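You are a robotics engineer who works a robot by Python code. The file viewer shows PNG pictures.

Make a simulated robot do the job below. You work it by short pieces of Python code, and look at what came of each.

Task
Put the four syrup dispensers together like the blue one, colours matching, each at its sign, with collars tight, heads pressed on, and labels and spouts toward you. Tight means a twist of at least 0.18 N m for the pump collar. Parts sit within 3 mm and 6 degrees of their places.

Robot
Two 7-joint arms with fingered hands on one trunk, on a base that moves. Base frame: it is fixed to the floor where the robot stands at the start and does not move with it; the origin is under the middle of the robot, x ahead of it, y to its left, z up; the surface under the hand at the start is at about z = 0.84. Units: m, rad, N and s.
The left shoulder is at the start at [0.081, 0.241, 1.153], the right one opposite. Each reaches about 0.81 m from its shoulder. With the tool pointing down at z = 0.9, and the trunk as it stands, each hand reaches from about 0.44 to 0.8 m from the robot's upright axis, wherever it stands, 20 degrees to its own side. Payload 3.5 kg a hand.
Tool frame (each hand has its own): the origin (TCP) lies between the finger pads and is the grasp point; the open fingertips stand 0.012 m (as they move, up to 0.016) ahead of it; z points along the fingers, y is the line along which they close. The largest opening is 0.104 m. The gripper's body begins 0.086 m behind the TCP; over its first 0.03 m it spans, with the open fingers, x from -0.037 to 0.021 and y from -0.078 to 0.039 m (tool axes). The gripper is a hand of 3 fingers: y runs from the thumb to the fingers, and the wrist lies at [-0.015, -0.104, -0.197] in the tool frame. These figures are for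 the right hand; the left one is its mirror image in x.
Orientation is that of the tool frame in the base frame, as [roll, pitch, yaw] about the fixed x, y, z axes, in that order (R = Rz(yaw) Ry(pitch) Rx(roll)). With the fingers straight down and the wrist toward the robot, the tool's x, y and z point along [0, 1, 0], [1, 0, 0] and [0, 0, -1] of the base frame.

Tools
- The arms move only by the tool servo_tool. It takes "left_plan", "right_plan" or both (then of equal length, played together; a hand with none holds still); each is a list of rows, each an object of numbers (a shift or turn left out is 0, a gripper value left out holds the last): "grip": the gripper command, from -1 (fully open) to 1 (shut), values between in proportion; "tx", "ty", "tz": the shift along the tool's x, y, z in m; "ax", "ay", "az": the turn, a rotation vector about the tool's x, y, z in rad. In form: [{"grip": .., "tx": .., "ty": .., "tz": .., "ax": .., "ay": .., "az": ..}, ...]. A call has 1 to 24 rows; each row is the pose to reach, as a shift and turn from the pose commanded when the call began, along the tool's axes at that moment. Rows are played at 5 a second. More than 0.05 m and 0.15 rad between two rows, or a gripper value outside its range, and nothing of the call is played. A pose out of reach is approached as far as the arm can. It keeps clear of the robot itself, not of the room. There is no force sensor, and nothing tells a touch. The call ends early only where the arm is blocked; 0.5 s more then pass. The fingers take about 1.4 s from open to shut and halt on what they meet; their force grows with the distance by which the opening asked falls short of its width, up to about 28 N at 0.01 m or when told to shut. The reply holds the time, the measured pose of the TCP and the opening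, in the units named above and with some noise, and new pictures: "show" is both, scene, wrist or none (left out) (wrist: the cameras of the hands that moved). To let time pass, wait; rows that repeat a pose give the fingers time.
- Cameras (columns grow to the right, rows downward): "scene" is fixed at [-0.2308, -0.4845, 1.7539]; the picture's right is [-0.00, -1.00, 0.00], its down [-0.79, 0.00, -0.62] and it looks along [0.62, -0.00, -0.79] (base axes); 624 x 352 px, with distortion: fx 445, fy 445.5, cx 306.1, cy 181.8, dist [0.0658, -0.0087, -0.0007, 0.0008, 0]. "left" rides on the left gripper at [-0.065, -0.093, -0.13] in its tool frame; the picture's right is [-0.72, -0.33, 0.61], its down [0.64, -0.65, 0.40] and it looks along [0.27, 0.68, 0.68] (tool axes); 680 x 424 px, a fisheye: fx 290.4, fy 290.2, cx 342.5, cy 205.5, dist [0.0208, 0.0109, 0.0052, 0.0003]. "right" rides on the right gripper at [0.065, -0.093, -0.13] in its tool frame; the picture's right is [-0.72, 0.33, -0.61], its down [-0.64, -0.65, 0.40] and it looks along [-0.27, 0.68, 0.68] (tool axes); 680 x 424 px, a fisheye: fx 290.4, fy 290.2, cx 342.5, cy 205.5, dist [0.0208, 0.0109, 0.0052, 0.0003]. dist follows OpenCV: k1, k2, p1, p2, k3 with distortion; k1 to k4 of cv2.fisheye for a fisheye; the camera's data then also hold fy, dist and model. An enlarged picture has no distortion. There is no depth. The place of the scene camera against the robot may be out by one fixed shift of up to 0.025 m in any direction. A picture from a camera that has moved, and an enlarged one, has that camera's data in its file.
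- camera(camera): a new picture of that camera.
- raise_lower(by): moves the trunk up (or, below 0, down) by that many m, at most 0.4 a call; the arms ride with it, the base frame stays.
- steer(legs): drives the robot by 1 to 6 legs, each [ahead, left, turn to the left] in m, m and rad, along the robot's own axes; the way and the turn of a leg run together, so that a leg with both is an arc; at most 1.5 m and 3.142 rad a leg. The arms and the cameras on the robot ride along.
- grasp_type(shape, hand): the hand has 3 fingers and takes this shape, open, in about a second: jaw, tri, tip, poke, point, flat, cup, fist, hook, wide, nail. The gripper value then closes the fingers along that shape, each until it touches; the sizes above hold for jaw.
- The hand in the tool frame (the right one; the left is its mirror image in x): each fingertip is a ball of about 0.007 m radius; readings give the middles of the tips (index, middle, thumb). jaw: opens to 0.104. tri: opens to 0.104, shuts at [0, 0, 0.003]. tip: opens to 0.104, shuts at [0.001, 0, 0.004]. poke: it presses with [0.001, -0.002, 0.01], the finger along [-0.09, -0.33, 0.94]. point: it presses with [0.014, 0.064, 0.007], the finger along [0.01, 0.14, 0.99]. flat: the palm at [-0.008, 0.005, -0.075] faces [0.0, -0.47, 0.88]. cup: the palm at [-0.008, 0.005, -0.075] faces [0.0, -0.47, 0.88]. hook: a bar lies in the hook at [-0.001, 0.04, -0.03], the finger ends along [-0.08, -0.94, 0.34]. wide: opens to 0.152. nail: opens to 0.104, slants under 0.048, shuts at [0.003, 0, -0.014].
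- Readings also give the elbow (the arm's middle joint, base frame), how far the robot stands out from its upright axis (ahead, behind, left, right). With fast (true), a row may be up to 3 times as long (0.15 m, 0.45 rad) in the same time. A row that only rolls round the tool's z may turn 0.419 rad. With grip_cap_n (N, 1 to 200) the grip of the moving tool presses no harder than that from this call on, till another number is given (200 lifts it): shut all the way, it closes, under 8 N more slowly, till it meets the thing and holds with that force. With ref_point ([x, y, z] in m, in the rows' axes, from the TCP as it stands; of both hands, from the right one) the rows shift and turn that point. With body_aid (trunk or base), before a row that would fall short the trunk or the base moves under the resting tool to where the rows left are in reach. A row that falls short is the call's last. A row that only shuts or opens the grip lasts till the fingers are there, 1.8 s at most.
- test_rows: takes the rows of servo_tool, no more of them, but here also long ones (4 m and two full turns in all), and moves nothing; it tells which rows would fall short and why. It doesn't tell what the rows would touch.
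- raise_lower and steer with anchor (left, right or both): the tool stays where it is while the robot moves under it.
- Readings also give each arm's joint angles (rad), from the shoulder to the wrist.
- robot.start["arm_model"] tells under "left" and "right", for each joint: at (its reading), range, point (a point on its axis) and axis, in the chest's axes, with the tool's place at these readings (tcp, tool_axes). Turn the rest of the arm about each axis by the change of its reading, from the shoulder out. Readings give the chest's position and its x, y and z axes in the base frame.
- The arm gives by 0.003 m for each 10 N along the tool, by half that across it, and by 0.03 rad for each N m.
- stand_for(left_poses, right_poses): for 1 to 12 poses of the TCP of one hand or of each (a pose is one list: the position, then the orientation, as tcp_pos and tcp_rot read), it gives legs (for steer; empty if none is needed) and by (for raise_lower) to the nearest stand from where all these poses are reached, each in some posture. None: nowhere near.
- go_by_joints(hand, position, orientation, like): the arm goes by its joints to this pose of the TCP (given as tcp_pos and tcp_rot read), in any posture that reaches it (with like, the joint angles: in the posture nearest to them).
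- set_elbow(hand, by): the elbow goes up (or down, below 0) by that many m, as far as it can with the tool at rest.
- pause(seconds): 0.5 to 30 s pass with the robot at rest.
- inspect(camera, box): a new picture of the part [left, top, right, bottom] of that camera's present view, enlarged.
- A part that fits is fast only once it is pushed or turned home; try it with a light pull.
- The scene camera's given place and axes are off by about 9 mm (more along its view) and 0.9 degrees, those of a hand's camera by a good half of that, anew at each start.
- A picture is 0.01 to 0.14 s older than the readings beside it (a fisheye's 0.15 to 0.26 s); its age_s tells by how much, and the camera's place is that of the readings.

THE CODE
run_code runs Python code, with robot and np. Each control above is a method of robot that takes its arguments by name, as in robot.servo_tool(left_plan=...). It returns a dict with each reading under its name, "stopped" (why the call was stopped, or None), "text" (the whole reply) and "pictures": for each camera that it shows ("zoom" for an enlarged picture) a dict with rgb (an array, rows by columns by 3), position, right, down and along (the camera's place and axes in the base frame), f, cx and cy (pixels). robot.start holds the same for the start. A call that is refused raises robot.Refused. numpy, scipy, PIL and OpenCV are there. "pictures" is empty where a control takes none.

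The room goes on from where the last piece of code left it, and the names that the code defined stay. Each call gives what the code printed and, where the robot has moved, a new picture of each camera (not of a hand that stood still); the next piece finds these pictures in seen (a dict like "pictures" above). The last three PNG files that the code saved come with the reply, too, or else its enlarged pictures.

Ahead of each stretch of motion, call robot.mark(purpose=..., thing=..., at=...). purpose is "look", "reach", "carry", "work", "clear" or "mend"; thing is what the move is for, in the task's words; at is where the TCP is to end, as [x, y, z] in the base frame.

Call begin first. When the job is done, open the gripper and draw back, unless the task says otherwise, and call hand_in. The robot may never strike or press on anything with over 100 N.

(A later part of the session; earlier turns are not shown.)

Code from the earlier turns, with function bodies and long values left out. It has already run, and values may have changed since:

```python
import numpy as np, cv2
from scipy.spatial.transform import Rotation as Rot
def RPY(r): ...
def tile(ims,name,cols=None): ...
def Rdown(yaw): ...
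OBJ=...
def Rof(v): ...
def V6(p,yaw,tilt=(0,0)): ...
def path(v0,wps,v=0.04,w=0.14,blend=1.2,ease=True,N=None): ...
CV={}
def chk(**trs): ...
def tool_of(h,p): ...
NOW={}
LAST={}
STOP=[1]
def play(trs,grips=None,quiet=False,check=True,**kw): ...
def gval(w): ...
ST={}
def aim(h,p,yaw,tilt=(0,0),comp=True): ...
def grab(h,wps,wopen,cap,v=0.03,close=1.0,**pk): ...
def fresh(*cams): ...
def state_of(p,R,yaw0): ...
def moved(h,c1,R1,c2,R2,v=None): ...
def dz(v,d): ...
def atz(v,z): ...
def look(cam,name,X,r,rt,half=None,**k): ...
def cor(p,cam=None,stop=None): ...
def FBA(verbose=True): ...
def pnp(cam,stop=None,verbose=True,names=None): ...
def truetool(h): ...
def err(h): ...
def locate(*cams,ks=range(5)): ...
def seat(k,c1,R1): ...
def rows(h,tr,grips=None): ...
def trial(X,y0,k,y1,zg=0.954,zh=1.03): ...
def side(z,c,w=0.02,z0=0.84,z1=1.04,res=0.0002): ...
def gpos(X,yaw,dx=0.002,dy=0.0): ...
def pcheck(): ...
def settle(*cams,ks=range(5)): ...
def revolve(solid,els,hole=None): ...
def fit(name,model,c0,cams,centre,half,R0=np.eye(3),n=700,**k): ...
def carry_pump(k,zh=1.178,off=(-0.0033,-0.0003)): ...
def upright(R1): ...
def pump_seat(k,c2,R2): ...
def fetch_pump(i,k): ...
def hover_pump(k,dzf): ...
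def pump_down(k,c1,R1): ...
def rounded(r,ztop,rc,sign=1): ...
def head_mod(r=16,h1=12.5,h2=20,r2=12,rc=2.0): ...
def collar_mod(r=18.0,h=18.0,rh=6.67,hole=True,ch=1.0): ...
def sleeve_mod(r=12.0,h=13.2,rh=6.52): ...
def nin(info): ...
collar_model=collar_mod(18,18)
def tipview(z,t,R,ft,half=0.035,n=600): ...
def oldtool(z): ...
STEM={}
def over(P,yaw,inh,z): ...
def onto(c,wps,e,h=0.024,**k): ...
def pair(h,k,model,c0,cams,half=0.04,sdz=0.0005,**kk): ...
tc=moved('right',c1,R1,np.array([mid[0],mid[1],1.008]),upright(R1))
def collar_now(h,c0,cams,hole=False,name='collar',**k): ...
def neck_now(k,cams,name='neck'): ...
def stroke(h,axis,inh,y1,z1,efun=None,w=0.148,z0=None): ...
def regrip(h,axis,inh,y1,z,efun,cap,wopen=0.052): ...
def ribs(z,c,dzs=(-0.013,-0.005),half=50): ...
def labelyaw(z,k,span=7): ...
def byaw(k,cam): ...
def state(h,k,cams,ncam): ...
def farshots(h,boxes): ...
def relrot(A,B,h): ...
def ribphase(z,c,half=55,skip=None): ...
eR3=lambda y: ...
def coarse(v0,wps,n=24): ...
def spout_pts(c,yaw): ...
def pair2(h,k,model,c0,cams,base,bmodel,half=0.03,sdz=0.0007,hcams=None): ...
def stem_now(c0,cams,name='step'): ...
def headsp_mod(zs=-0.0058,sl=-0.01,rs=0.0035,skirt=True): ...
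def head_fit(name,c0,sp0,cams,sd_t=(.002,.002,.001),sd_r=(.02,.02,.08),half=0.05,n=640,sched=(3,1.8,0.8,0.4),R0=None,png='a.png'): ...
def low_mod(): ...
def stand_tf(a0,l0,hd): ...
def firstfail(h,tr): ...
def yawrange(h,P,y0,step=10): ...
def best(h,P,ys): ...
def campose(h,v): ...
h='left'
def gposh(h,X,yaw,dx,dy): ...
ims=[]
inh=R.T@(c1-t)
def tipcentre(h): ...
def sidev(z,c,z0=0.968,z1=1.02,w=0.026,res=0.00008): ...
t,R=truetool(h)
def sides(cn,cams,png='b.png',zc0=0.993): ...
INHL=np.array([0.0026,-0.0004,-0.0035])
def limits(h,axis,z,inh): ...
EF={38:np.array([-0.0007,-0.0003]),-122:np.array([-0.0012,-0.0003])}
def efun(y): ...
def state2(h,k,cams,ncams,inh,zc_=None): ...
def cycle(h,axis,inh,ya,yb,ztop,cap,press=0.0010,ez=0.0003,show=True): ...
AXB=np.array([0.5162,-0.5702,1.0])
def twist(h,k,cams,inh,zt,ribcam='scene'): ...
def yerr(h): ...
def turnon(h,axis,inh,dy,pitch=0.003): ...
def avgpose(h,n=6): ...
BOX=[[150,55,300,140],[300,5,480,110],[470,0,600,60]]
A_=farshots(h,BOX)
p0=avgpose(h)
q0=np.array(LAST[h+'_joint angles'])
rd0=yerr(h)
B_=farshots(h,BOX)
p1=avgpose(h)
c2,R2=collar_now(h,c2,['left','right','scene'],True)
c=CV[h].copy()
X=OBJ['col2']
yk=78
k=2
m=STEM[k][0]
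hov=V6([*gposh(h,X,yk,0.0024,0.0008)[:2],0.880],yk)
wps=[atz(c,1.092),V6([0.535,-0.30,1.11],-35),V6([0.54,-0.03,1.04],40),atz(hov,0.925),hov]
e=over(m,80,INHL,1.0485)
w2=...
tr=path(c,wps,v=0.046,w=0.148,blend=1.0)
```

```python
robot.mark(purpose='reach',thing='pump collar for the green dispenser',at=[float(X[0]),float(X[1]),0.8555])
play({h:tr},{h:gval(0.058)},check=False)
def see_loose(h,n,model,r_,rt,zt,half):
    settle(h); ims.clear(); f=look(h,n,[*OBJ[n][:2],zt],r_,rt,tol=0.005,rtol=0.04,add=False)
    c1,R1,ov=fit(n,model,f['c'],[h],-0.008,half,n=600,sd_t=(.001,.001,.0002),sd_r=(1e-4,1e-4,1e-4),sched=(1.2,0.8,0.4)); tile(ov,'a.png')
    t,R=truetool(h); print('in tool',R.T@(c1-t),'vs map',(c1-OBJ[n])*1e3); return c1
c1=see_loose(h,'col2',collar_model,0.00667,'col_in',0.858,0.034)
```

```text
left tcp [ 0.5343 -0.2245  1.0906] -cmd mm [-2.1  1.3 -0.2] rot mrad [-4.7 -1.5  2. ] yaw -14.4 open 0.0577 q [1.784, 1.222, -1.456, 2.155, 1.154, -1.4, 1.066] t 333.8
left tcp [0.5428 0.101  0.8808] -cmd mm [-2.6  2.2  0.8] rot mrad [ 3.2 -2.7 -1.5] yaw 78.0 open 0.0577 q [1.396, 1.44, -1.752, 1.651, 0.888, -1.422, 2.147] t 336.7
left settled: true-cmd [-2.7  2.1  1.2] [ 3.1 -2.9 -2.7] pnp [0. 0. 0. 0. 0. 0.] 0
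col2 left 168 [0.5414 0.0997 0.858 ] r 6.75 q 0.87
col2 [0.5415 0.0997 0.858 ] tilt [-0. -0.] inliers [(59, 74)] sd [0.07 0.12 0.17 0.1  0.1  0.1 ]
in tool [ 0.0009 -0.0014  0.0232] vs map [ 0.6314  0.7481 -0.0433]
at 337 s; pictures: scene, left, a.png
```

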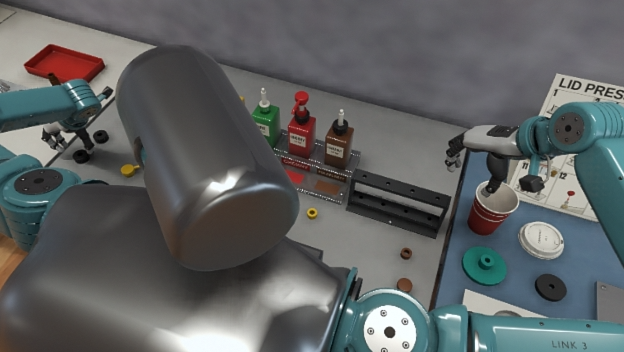

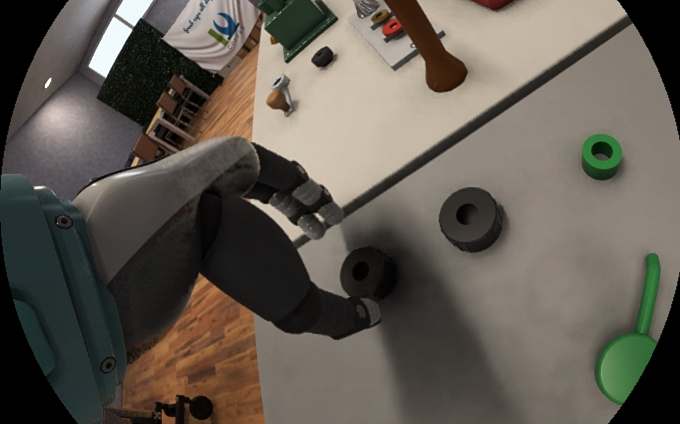

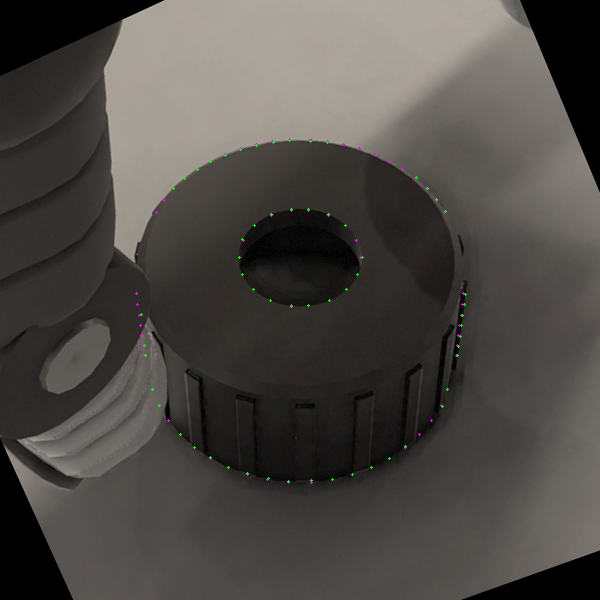

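```python
g=aim(h,[*gposh(h,c1,yk,0.0025,0.0006)[:2],0.8552],yk); g[4:]=0
grab(h,[g],0.054,15); print(tipcentre(h),LAST[h+'_fingertips'])
tc,tr_=tipcentre(h); assert 0.0215<tr_<0.0245 and abs(tc[1])<0.002
inh=np.array([0.0026,-0.0004,-0.003])
c=CV[h].copy(); e=over(m,80,INHL,1.0480); e[:2]-=[-0.0015,0.0]
wps=[dz(c,0.05),V6([0.55,-0.07,1.07],79),V6([0.565,-0.27,1.105],80)]
tr=onto(c,wps,e,h=0.036,v=0.046,blend=1.4); print(len(tr),chk(left=tr)); print(np.round(np.c_[tr[:,:3],np.degrees(tr[:,3])],3)[6:])
robot.mark(purpose='carry',thing='pump collar onto the green bottle',at=[float(e[0]),float(e[1]),1.005])
play({h:tr})
settle('left','right','scene'); t,R=truetool(h)
c1,R1,cs,Rs=pair(h,k,collar_model,t+R@inh,['left','right','scene'])
print('in tool',R.T@(c1-t),tipcentre(h))
cn,Rn=neck_now(k,['left','right','scene'])
```

```text
left tcp [0.5448 0.0983 0.8558] -cmd mm [-2.   0.6  1.8] rot mrad [ 5.1 -1.  -4.6] yaw 78.2 open 0.0256 q [1.342, 1.391, -1.768, 1.595, 0.878, -1.363, 2.187] t 339.8
(array([ 0.0056, -0.0025]), np.float64(0.022496718178517765)) [[-0.0057, 0.017, 0.0043], [0.0109, 0.0194, 0.0044], [-0.0002, -0.0242, 0.0028]]
Traceback (most recent call last):
  File "code153", line 3, in <module>
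    tc,tr_=tipcentre(h); assert 0.0215<tr_<0.0245 and abs(tc[1])<0.002
                                ^^^^^^^^^^^^^^^^^^^^^^^^^^^^^^^^^^^^^^
AssertionError
at 340 s; pictures: scene, left
```

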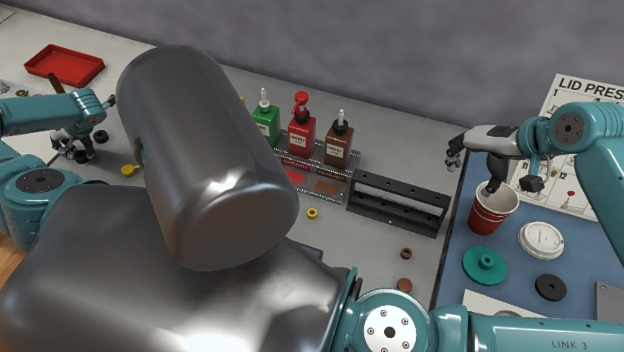

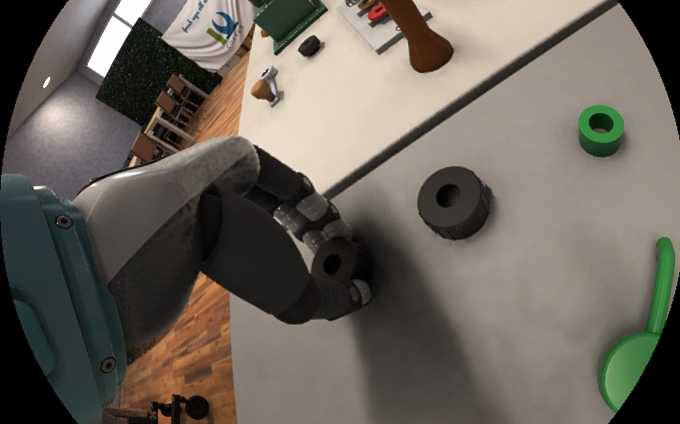

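```python
fresh('left'); t,R=truetool(h); ims=[]
f=look(h,'held',[*c1[:2],0.858],0.00667,'col_in',add=False,tol=0.004,rtol=0.04)
c1,R1,ov=fit('held',collar_model,f['c'],['left'],-0.008,0.034,n=700,sd_t=(.001,.001,.0008),sd_r=(.02,.02,1e-4),sched=(1.2,0.8,0.4)); tile(ov,'c.png')
inh=R.T@(c1-t); print(inh)
```

```text
held left 169 [0.5401 0.0981 0.858 ] r 6.84 q 0.90
held [0.5399 0.0982 0.8579] tilt [ 2.  -5.9] inliers [(59, 74)] sd [0.11 0.19 0.25 8.05 7.06 0.1 ]
[ 0.0048 -0.0012 -0.0021]
at 340 s; pictures: c.png
```

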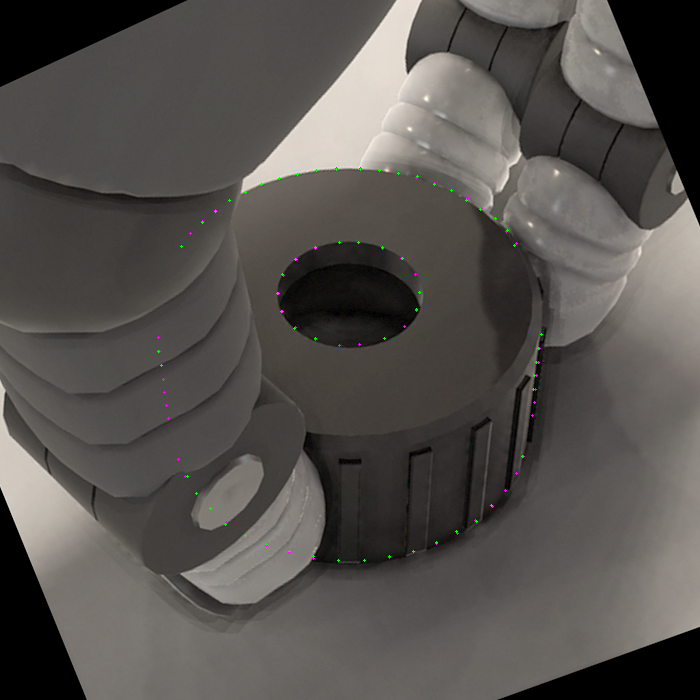

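```python
c=CV[h].copy(); e=over(m,80,inh,1.0490); e[:2]-=[-0.0015,0.0]
wps=[dz(c,0.05),V6([0.55,-0.07,1.07],79),V6([0.565,-0.27,1.105],80)]
tr=onto(c,wps,e,h=0.036,v=0.046,blend=1.4); print(len(tr),chk(left=tr)); print(np.round(np.c_[tr[:,:3],np.degrees(tr[:,3])],3)[6:])
robot.mark(purpose='carry',thing='pump collar onto the green bottle',at=[float(e[0]),float(e[1]),1.005])
play({h:tr})
settle('left','right','scene'); t,R=truetool(h)
c1,R1,cs,Rs=pair(h,k,collar_model,t+R@inh,['left','right','scene'])
print('in tool',R.T@(c1-t),tipcentre(h))
cn,Rn=neck_now(k,['left','right','scene'])
```

```text
18 (True, 'every row is in reach')
[[ 0.551 -0.08   1.064 79.052]
 [ 0.554 -0.123  1.079 79.265]
 [ 0.557 -0.167  1.087 79.486]
 [ 0.561 -0.212  1.095 79.708]
 [ 0.566 -0.256  1.099 79.883]
 [ 0.573 -0.301  1.098 79.98 ]
 [ 0.584 -0.344  1.092 80.   ]
 [ 0.591 -0.375  1.087 80.   ]
 [ 0.595 -0.388  1.085 80.   ]
 [ 0.595 -0.388  1.071 80.   ]
 [ 0.595 -0.388  1.058 80.   ]
 [ 0.595 -0.388  1.049 80.   ]]
left tcp [ 0.5932 -0.389   1.0504] -cmd mm [-1.4 -1.4  1.4] rot mrad [ 2.9 -1.9  1.3] yaw 80.0 open 0.0251 q [1.876, -0.016, -2.051, 0.7, 1.62, -1.897, 2.349] t 343.8
left settled: true-cmd [-1.3 -1.3  1.9] [ 2.7 -2.3  1.5] pnp [0. 0. 0. 0. 0. 0.] 0
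right settled: true-cmd [-0.6 -0.1  0.5] [-1.7 -0.3 -0.1] pnp [-0.3  0.5 -0.2 -1.2 -0.2  1.5] 4
held [ 0.5896 -0.3903  1.0528] tilt [16.2  8. ] inliers [(59, 74), (36, 74), (51, 74)] sd [0.05 0.05 0.04 3.87 4.24 0.1 ]
stem [ 0.588  -0.3876  0.9978] tilt [ 2.8 -0.1] inliers [(36, 52), (32, 52), (42, 52)] sd [0.05 0.04 0.06 3.14 3.22 0.1 ]
held-stem mm [ 1.6 -2.7 55. ] stem moved [-0.1  0.3 -0.1]
in tool [ 0.0033 -0.002  -0.0019] (array([ 0.0033, -0.002 ]), np.float64(0.02187972218078788))
neck [ 0.5875 -0.3873  0.9951] tilt [1.1 0.8] inliers [(54, 86), (56, 86), (55, 86)] sd [0.07 0.06 0.04 1.33 1.57 2.23]
  bottle yaw-rack -0.3 off pocket (a,l) [0.1 0.4]
at 344 s; pictures: scene, left, a.png, b.png
```

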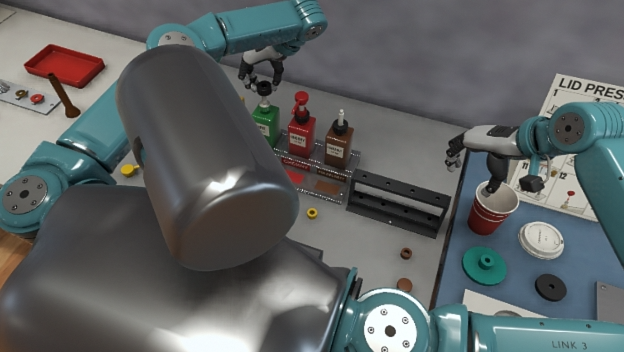

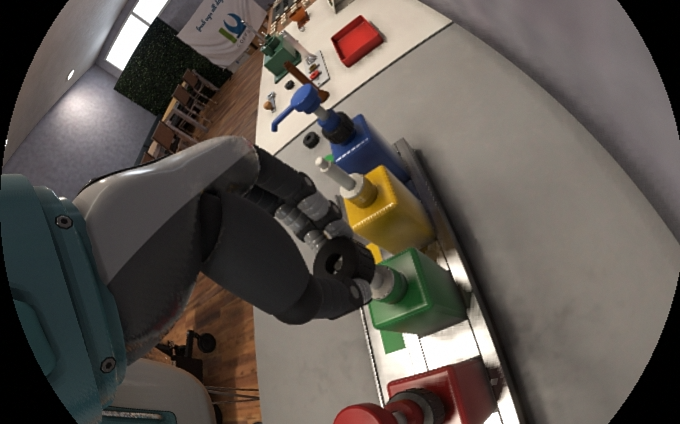

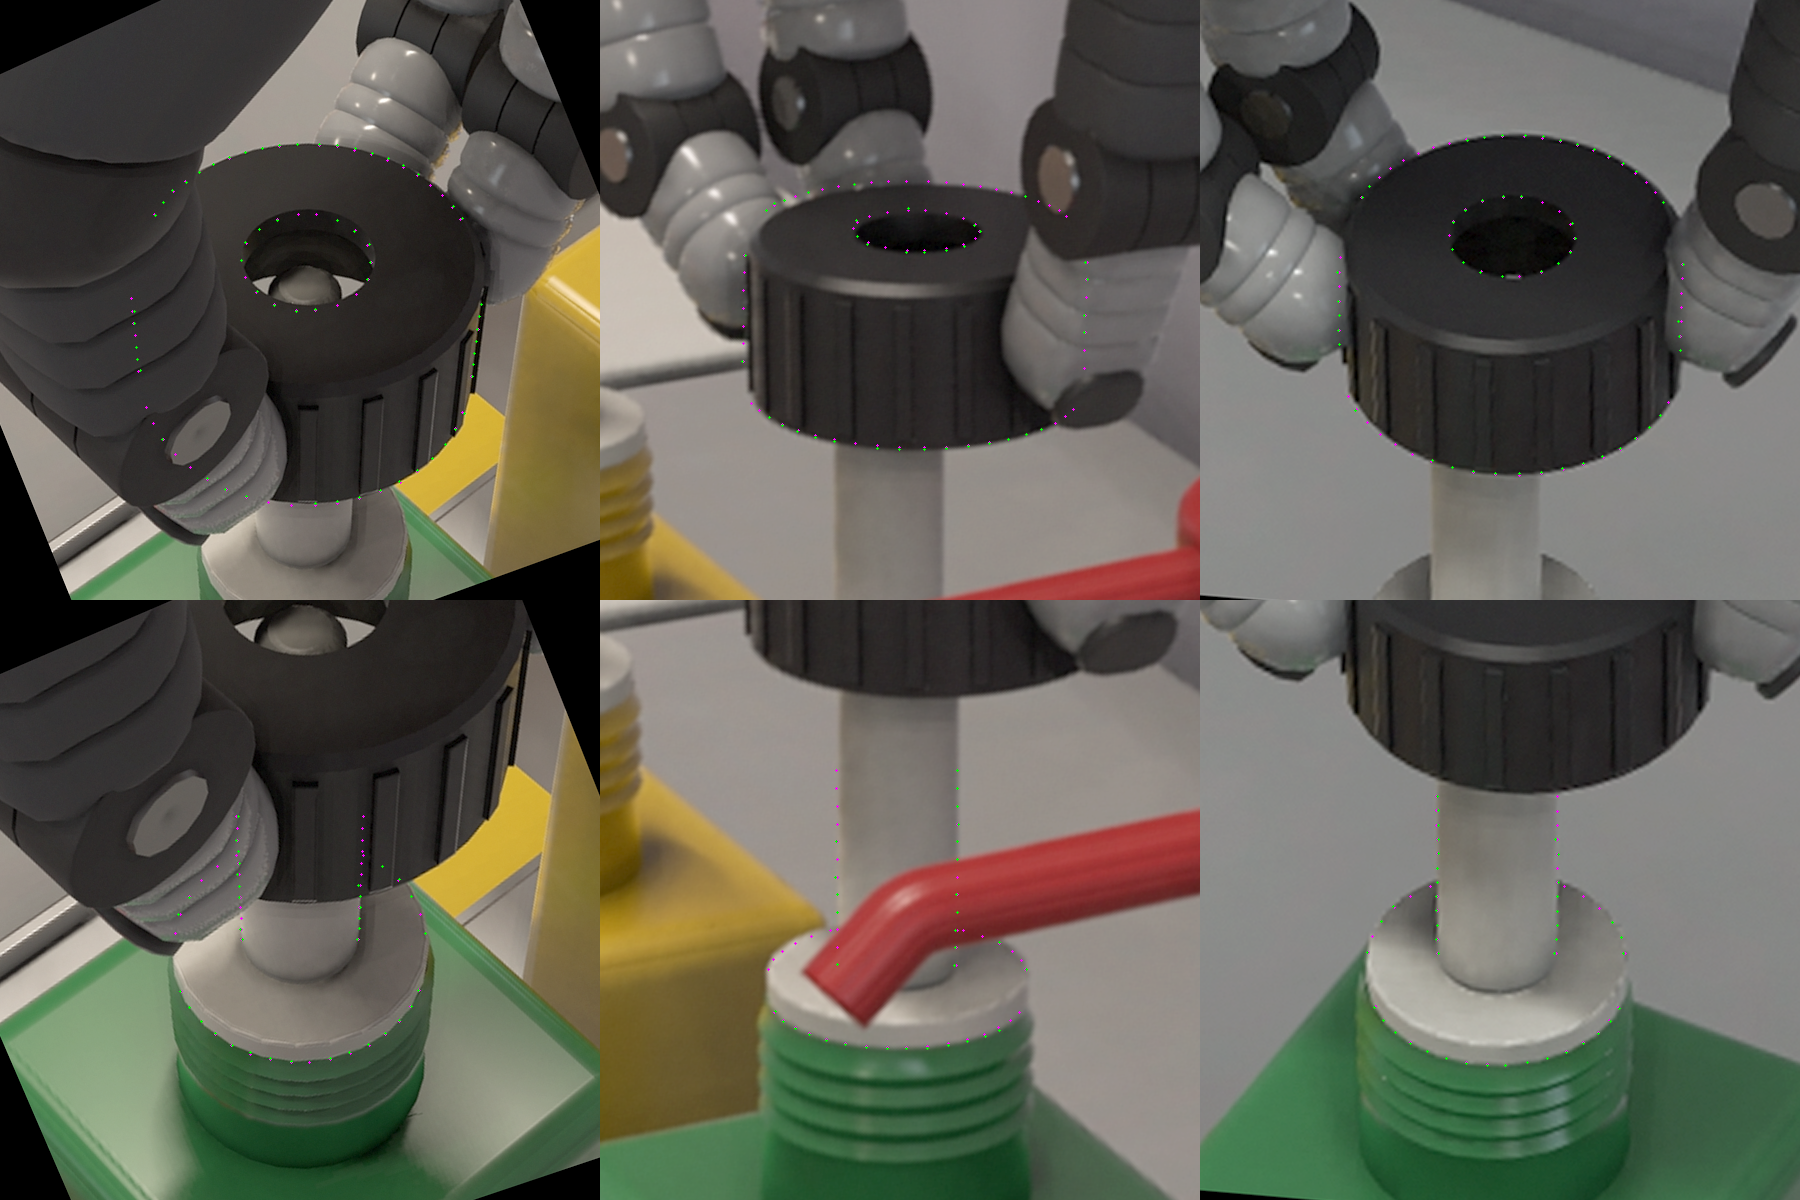

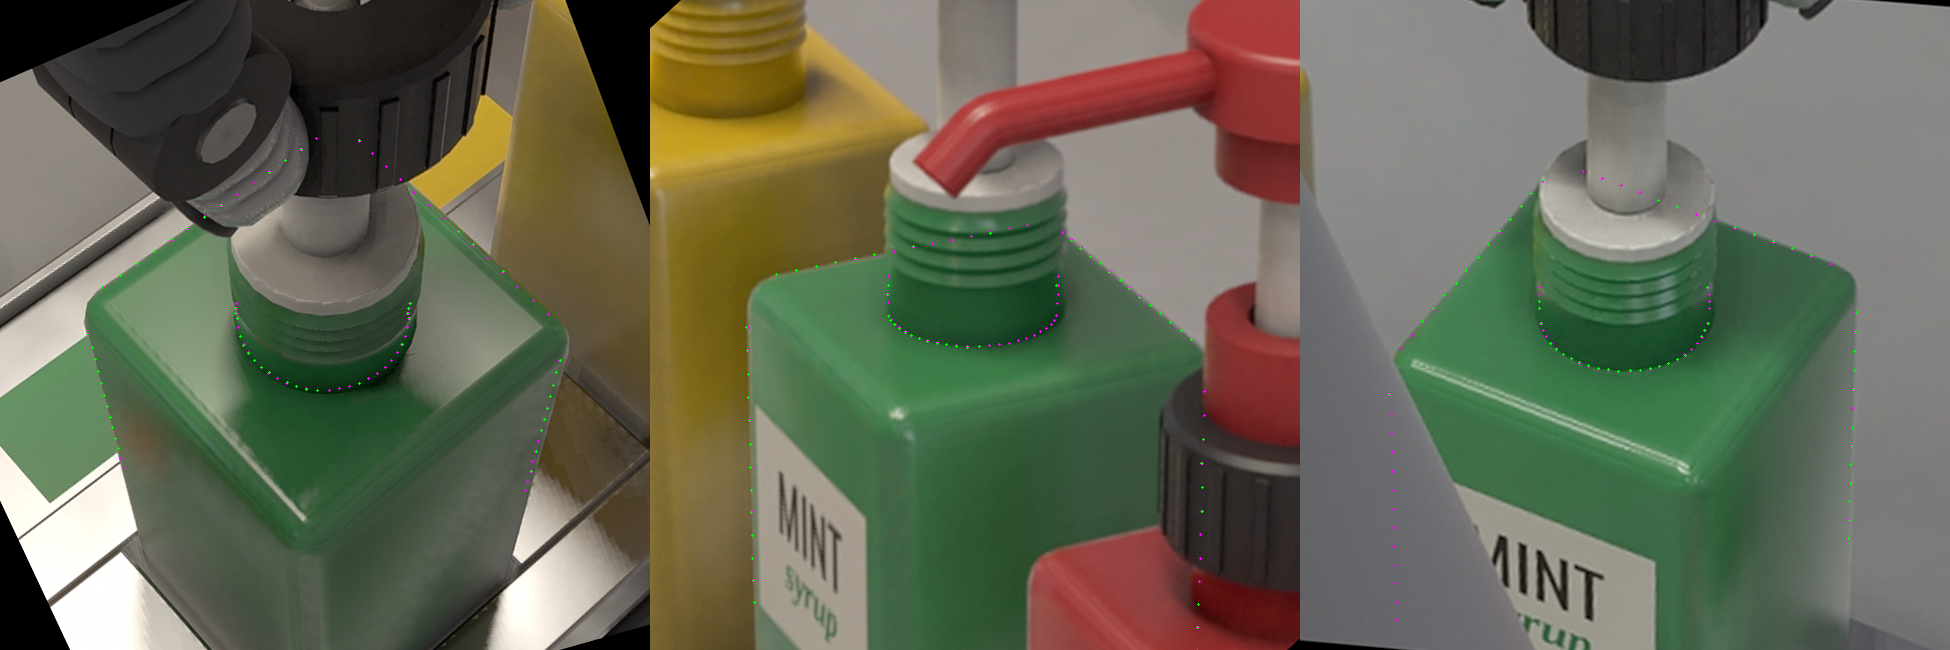

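```python
inh=R.T@(c1-t)
ax_=(cs+cn)/2
a=moved(h,c1,R1,np.array([ax_[0],ax_[1],1.049]),upright(R1)); print(a-CV[h])
tr=np.array([atz(a,a[2]+0.002),a,dz(a,-0.004),dz(a,-0.008),dz(a,-0.013),dz(a,-0.02),dz(a,-0.027),dz(a,-0.031)])
play({h:tr})
settle('left','right','scene'); t,R=truetool(h)
c1,R1=collar_now(h,t+R@inh,['left','right','scene'],True)
print('collar-neck',(c1-cn)*1e3,(c1+R1@[0,0,-0.018]-cn)*1e3,'by hand',(t+R@inh-cn)*1e3,tipcentre(h))
sides(cn,('left','right','scene'),zc0=0.997)
```

```text
[-0.0018  0.0028 -0.0038  0.     -0.0162 -0.008 ]
left tcp [ 0.5921 -0.3854  1.0155] -cmd mm [-0.6 -0.6  1.3] rot mrad [1.  5.8 0.1] yaw 80.0 open 0.0246 q [1.862, 0.019, -2.101, 0.791, 1.665, -1.82, 2.421] t 346.2
left settled: true-cmd [-0.7 -0.6  1.4] [0.7 6.  0. ] pnp [0. 0. 0. 0. 0. 0.] 0
right settled: true-cmd [-0.6 -0.1  0.5] [-1.8 -0.4  0. ] pnp [-0.3  0.6 -0.2 -1.1 -0.1  1.5] 4
collar [ 0.5881 -0.3868  1.017 ] tilt [-24.3   5.1] inliers [(51, 74), (53, 74), (38, 74)] sd [0.04 0.05 0.04 3.98 3.55 0.1 ]
in tool [ 0.0036 -0.002  -0.0013]
collar-neck [ 0.5793  0.5841 21.8461] [0.4872 0.1468 3.8517] by hand [ 0.8902  0.5071 22.4394] (array([ 0.0042, -0.0021]), np.float64(0.022437228841167813))
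left az 118; right az 43; scene az 7;
at 347 s; pictures: scene, left, a.png, b.png
```

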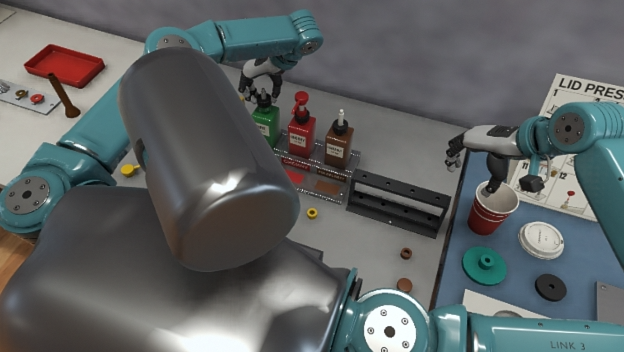

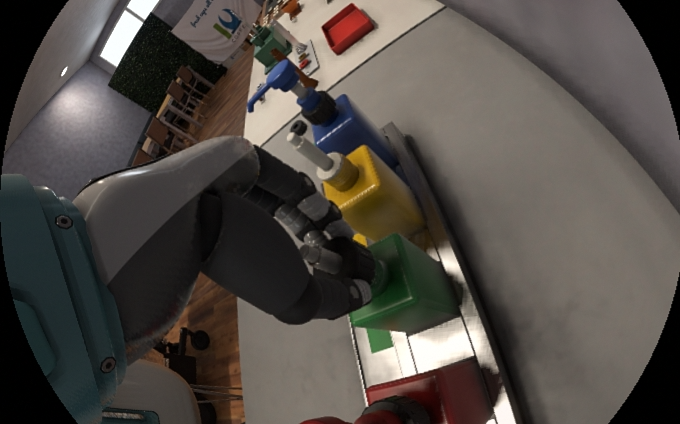

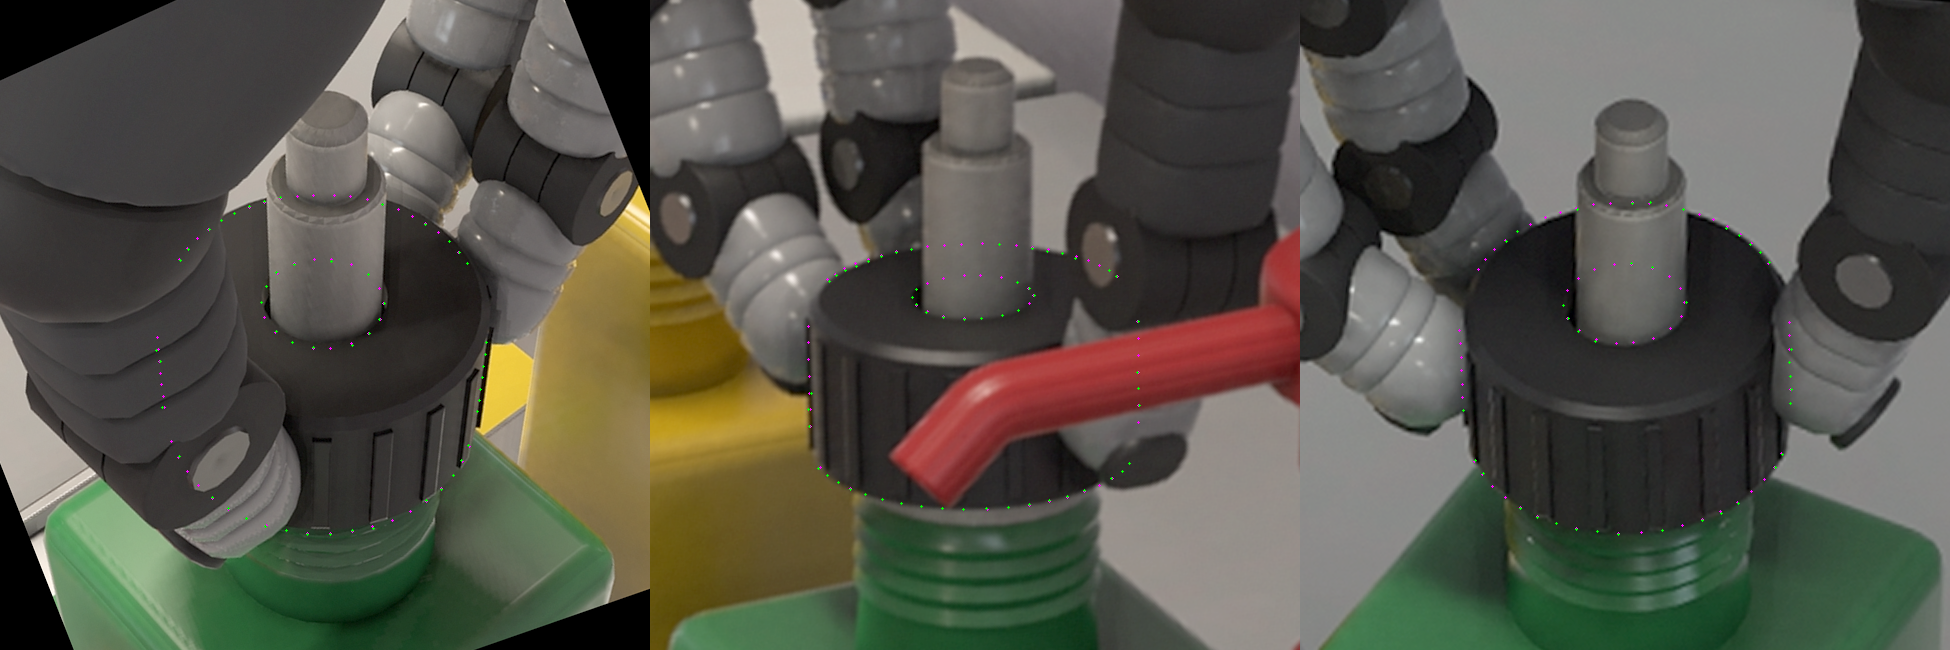

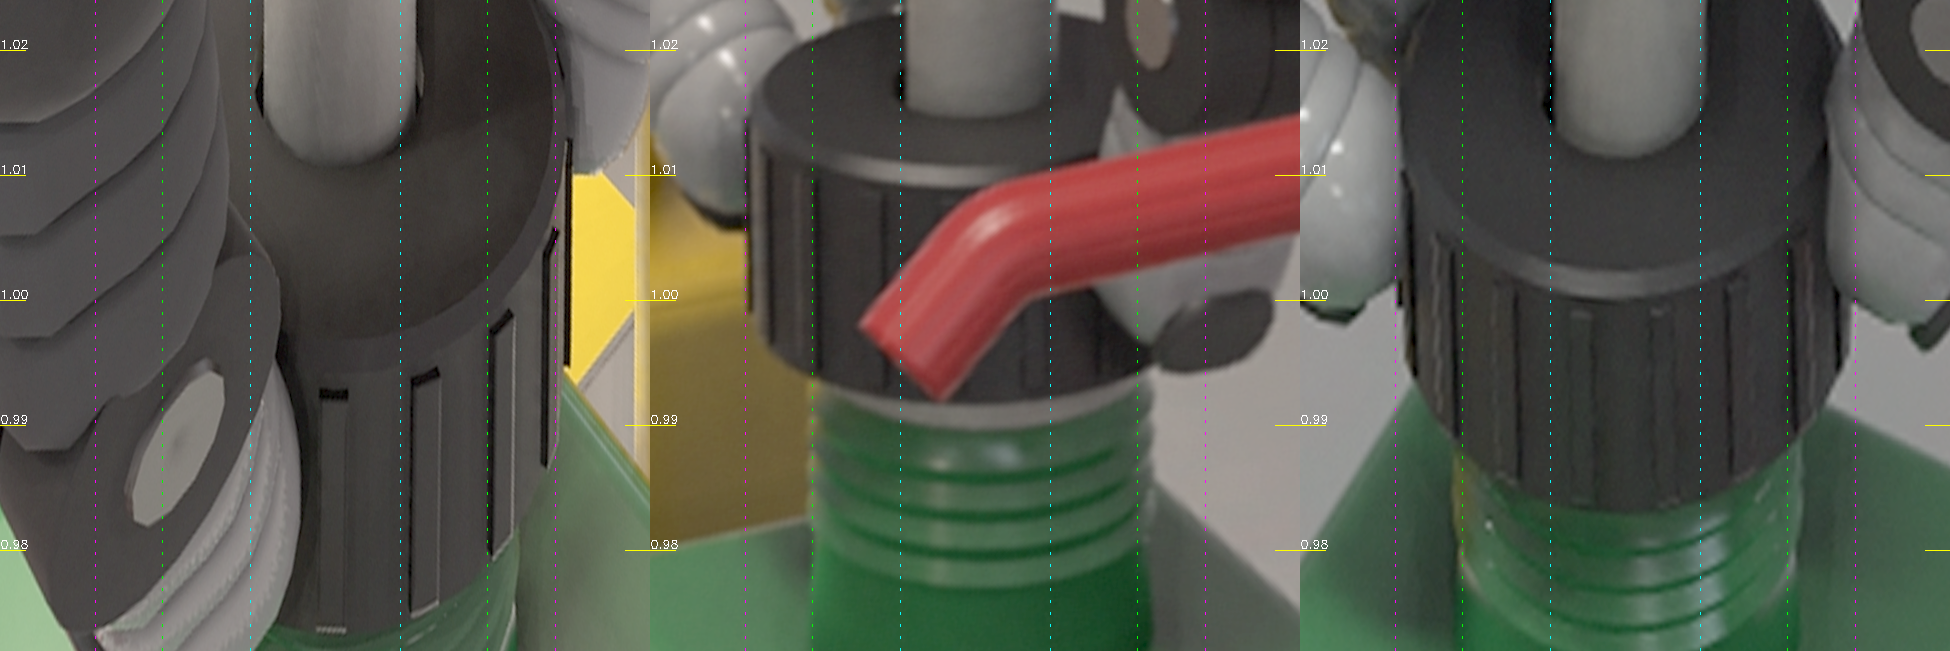

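```python
cb=c1+R1@[0,0,-0.018]; dR=Rot.from_rotvec([0.012,-0.003,0]).as_matrix()
a=moved(h,cb,np.eye(3),cb+[0.0003,-0.0001,0],dR); print(a-CV[h])
play({h:np.array([dz(a,-0.002),dz(a,-0.005),dz(a,-0.008),dz(a,-0.0098)])})
settle('left','right','scene'); t,R=truetool(h)
c1,R1=collar_now(h,t+R@inh,['left','right','scene'],True); print('collar-neck',(c1-cn)*1e3,tipcentre(h))
AXG=np.array([c1[0],c1[1],1.0]); inh=R.T@(c1-t)
print(limits(h,AXG,1.003,inh),limits(h,AXG,0.997,inh))
```

```text
[ 0.0002 -0.0003  0.     -0.0001  0.012  -0.003 ]
left tcp [ 0.5924 -0.3864  1.0043] -cmd mm [-0.6 -1.2 -0.2] rot mrad [-0.5 -1.9  0.4] yaw 80.0 open 0.0246 q [1.841, 0.012, -2.108, 0.784, 1.651, -1.81, 2.433] t 347.8
left settled: true-cmd [-0.7 -1.2 -0.1] [ 0.4 -2.   0.5] pnp [0. 0. 0. 0. 0. 0.] 0
right settled: true-cmd [-0.6 -0.2  0.6] [-1.8 -0.4 -0.1] pnp [-0.3  0.5 -0.2 -1.1 -0.1  1.5] 4
collar [ 0.5887 -0.3876  1.0064] tilt [-0.2  2.2] inliers [(55, 74), (29, 74), (52, 74)] sd [0.05 0.06 0.05 4.66 4.74 0.1 ]
in tool [ 0.0034 -0.0019 -0.0021]
collar-neck [ 1.1348 -0.3013 11.3429] (array([ 0.0042, -0.0021]), np.float64(0.022437228841167813))
[(np.float64(-140.0), 'the arm is stretched'), (np.float64(97.5), 'the arm is stretched')] [(np.float64(-140.0), 'the arm is stretched'), (np.float64(97.5), 'the arm is stretched')]
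at 348 s; pictures: scene, left, a.png
```

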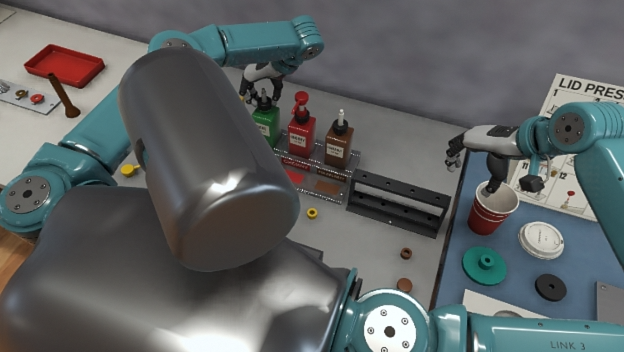

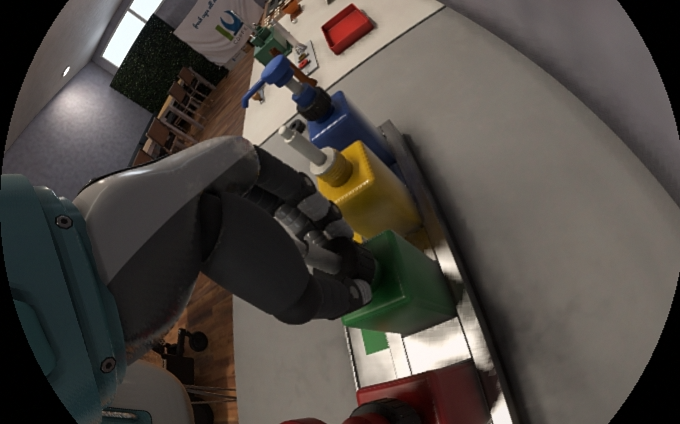

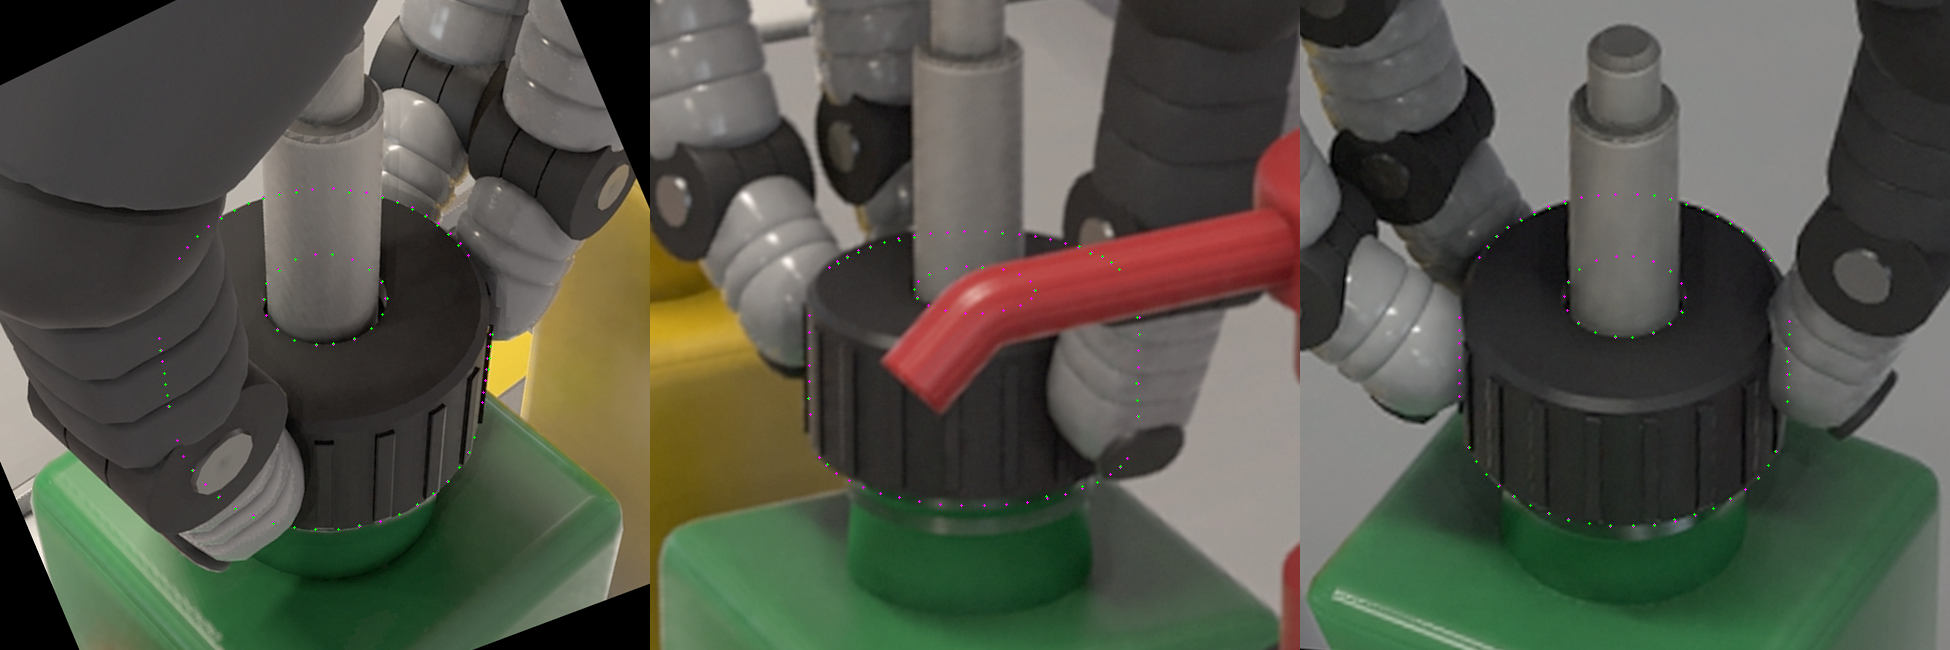

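```python
AXG=np.array([0.5881,-0.3876,1.0])
EF.clear(); EF.update({85:np.array([-0.0008,-0.0009]),0:np.array([-0.0015,0.0]),-130:np.array([-0.0013,-0.0004])})
robot.mark(purpose='work',thing='screw the pump collar onto the green bottle',at=[0.588,-0.3876,0.997])
c=CV[h].copy(); tr=stroke(h,AXG,inh,-130,c[2]-0.0015-0.00175,efun,z0=c[2]-0.0015); print(len(tr),tr[0]-c)
play({h:tr})
c2=state2(h,k,['left','right','scene'],['right','scene'],inh,1.0056)
```

```text
26 [ 0.0001 -0.0003 -0.0003 -0.0733 -0.0006  0.0008]
left tcp [ 0.5889 -0.392   1.0046] -cmd mm [-1.  -0.6  2.5] rot mrad [ 1.2 -3.1 -5.4] yaw -25.0 open 0.0241 q [2.009, 0.595, -2.126, 1.686, 1.155, -0.866, 1.244] t 351.3
left tcp [ 0.5838 -0.3871  1.0029] -cmd mm [-1.8 -0.6  1.7] rot mrad [-7.9  3.6  0.4] yaw -130.0 open 0.0241 q [1.641, 0.326, -1.59, 0.583, 2.229, -1.576, -1.665] t 354.3
left settled: true-cmd [-2.2 -1.   1.6] [-6.7  4.  -0.7] pnp [ 0.1 -0.1  0.2  2.  -0.1  0.5] 4
right settled: true-cmd [-0.9 -0.1  0.7] [-1.8 -0.7  0.1] pnp [-0.3  0.6 -0.2 -1.1 -0.2  1.4] 4
  rd yaw err mrad -0.9 tips [[-0.0067, 0.0175, 0.0044], [0.011, 0.0193, 0.0044], [0.0004, -0.0242, 0.0029]]
collar [ 0.5877 -0.3885  1.0054] tilt [-2.5  2.2] inliers [(56, 74), (36, 74), (50, 74)] sd [0.06 0.05 0.04 4.38 4.5  0.1 ]
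in tool [ 0.0039 -0.002  -0.0026]
  bottle yaw [[-2.3, -1.9], [-1.8, -1.8]]
at 355 s; pictures: scene, left, a.png
```

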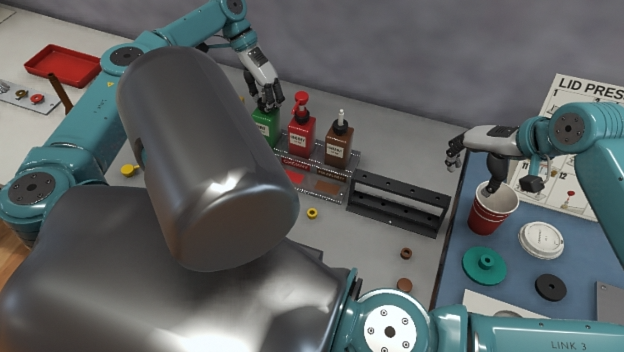

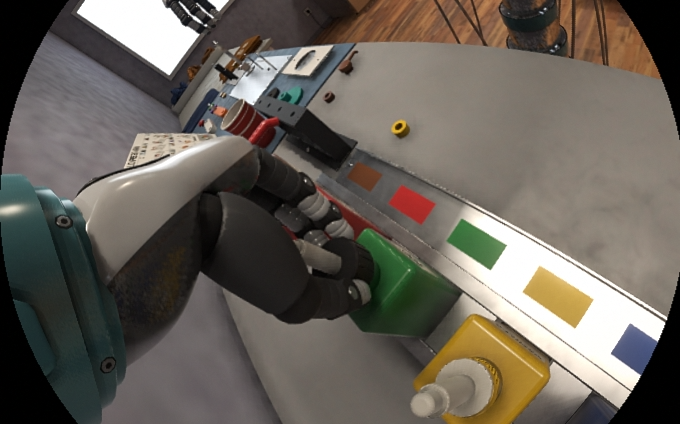

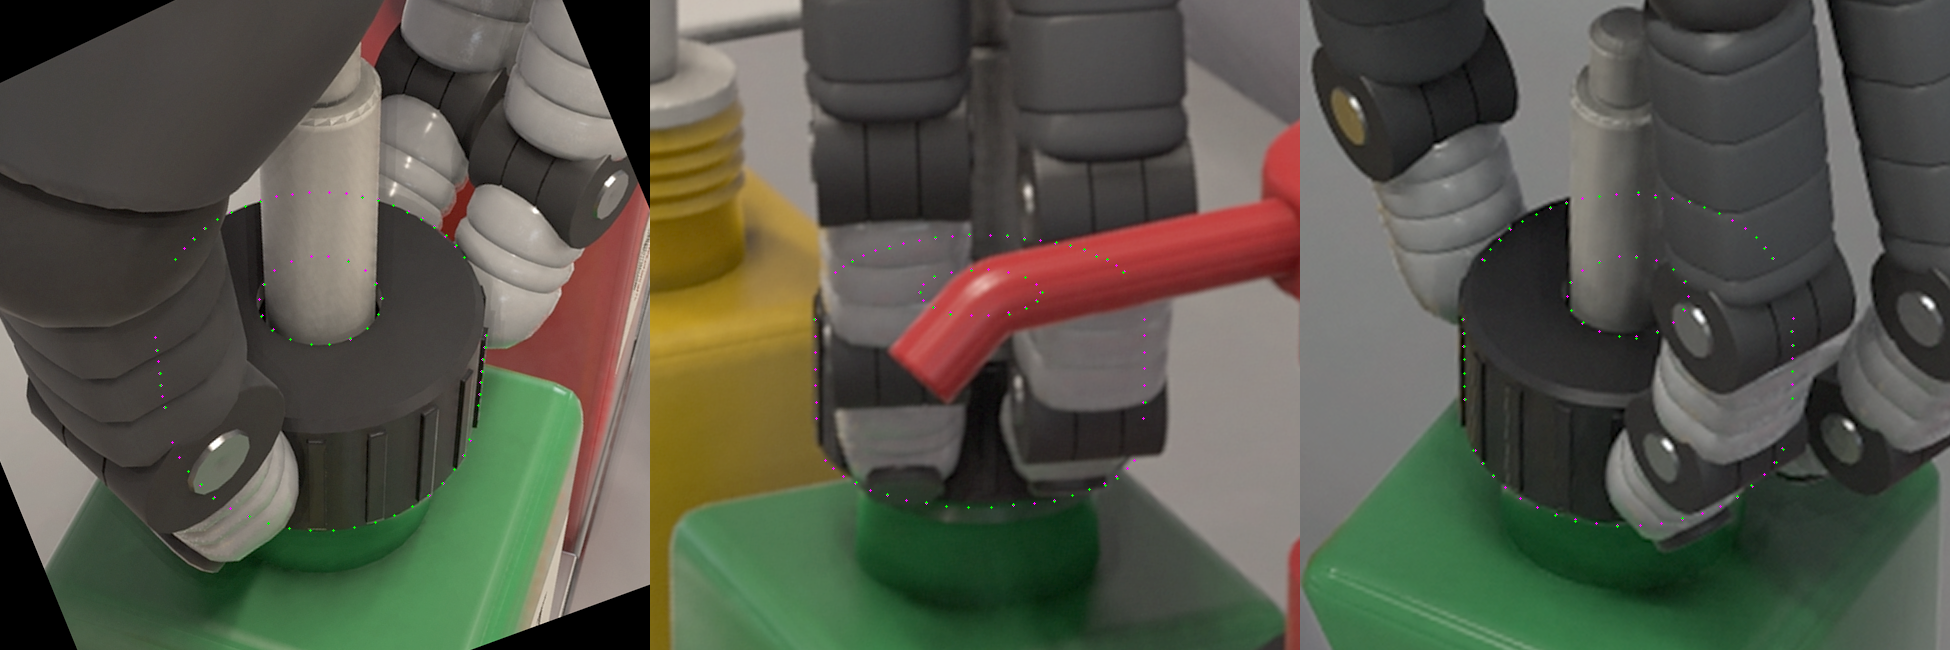

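```python
EF.update({-25:np.array([-0.001,-0.0005]),-130:np.array([-0.0018,-0.0007])}); EF.pop(0); INHL=np.array([0.0027,-0.0006,-0.0035])
cycle(h,AXG,INHL,85,-130,1.0055,12,ez=0.0005)
c2=state2(h,k,['left','right','scene'],['scene'],INHL,1.0037)
if 1.003<c2[2]<1.0046:
    cycle(h,AXG,INHL,85,-130,c2[2],12,ez=0.0005)
    c2=state2(h,k,['left','right','scene'],['scene'],INHL,1.0021)
```

```text
left tcp [ 0.5888 -0.387   1.0007] -cmd mm [-2.9 -0.6 -0.8] rot mrad [ 6.2  3.5 -1.5] yaw 85.0 open 0.0289 q [1.756, -0.031, -1.984, 0.627, 1.541, -1.897, 2.423] t 361.0
left tcp [ 0.5877 -0.3892  1.0012] -cmd mm [-0.8  0.6  1.6] rot mrad [ 1.1  0.9 -0.7] yaw -26.6 open 0.0281 q [1.981, 0.627, -2.075, 1.696, 1.145, -0.885, 1.197] t 364.2
left tcp [ 0.585  -0.3856  0.9994] -cmd mm [-2.5  0.   0.7] rot mrad [ 1.2  3.  -3.5] yaw -130.0 open 0.0276 q [1.641, 0.309, -1.597, 0.548, 2.227, -1.588, -1.679] t 368.0
left settled: true-cmd [-2.4 -0.7  0.8] [-0.3  3.9 -2.4] pnp [-0.4 -0.1  0.4  0.4 -2.  -1.1] 4
right settled: true-cmd [-0.9 -0.2  0.6] [-1.6 -0.5 -0.1] pnp [-0.3  0.5 -0.2 -1.1 -0.3  1.5] 4
  rd yaw err mrad -1.9 tips [[-0.006, 0.019, 0.0041], [0.0113, 0.0196, 0.0045], [-0.0005, -0.0229, 0.0031]]
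collar [ 0.5878 -0.3875  1.0038] tilt [-4.1  4.3] inliers [(58, 74), (41, 74), (43, 74)] sd [0.05 0.05 0.04 4.36 4.46 0.1 ]
in tool [ 0.0028 -0.0008 -0.0043]
  bottle yaw [[-1.5, -1.5]]
left tcp [ 0.5889 -0.387   1.0002] -cmd mm [-2.8 -0.7  0.4] rot mrad [-1.5  3.9 -5.1] yaw 85.0 open 0.0263 q [1.756, -0.021, -1.97, 0.646, 1.534, -1.897, 2.428] t 374.2
left tcp [ 0.5879 -0.3895  0.9978] -cmd mm [-0.5  0.2 -0.1] rot mrad [ 0.5 -1.6 -4.2] yaw -26.6 open 0.0273 q [1.948, 0.635, -2.046, 1.691, 1.122, -0.894, 1.189] t 377.5
left tcp [ 0.5874 -0.3869  0.998 ] -cmd mm [-0.  -1.3  1. ] rot mrad [-5.6  1.9  0.1] yaw -130.0 open 0.028 q [1.627, 0.304, -1.573, 0.531, 2.206, -1.592, -1.688] t 380.9
left settled: true-cmd [-1.2 -0.8  0.7] [-4.   4.9 -0.1] pnp [ 0.5 -0.8  0.1  1.8  2.3 -2.1] 4
right settled: true-cmd [-0.8 -0.2  0.5] [-1.7 -0.4 -0.1] pnp [-0.3  0.6 -0.2 -1.2 -0.2  1.5] 4
  rd yaw err mrad -1.9 tips [[-0.0078, 0.0189, 0.0044], [0.011, 0.0184, 0.0041], [0.0001, -0.0233, 0.0033]]
collar [ 0.5888 -0.3871  1.0022] tilt [-3.6  4.9] inliers [(48, 74), (37, 74), (34, 74)] sd [0.06 0.06 0.04 5.   4.7  0.1 ]
in tool [ 0.0024 -0.0011 -0.0045]
  bottle yaw [[-1.0, -1.5]]
at 381 s; pictures: scene, left, a.png
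```

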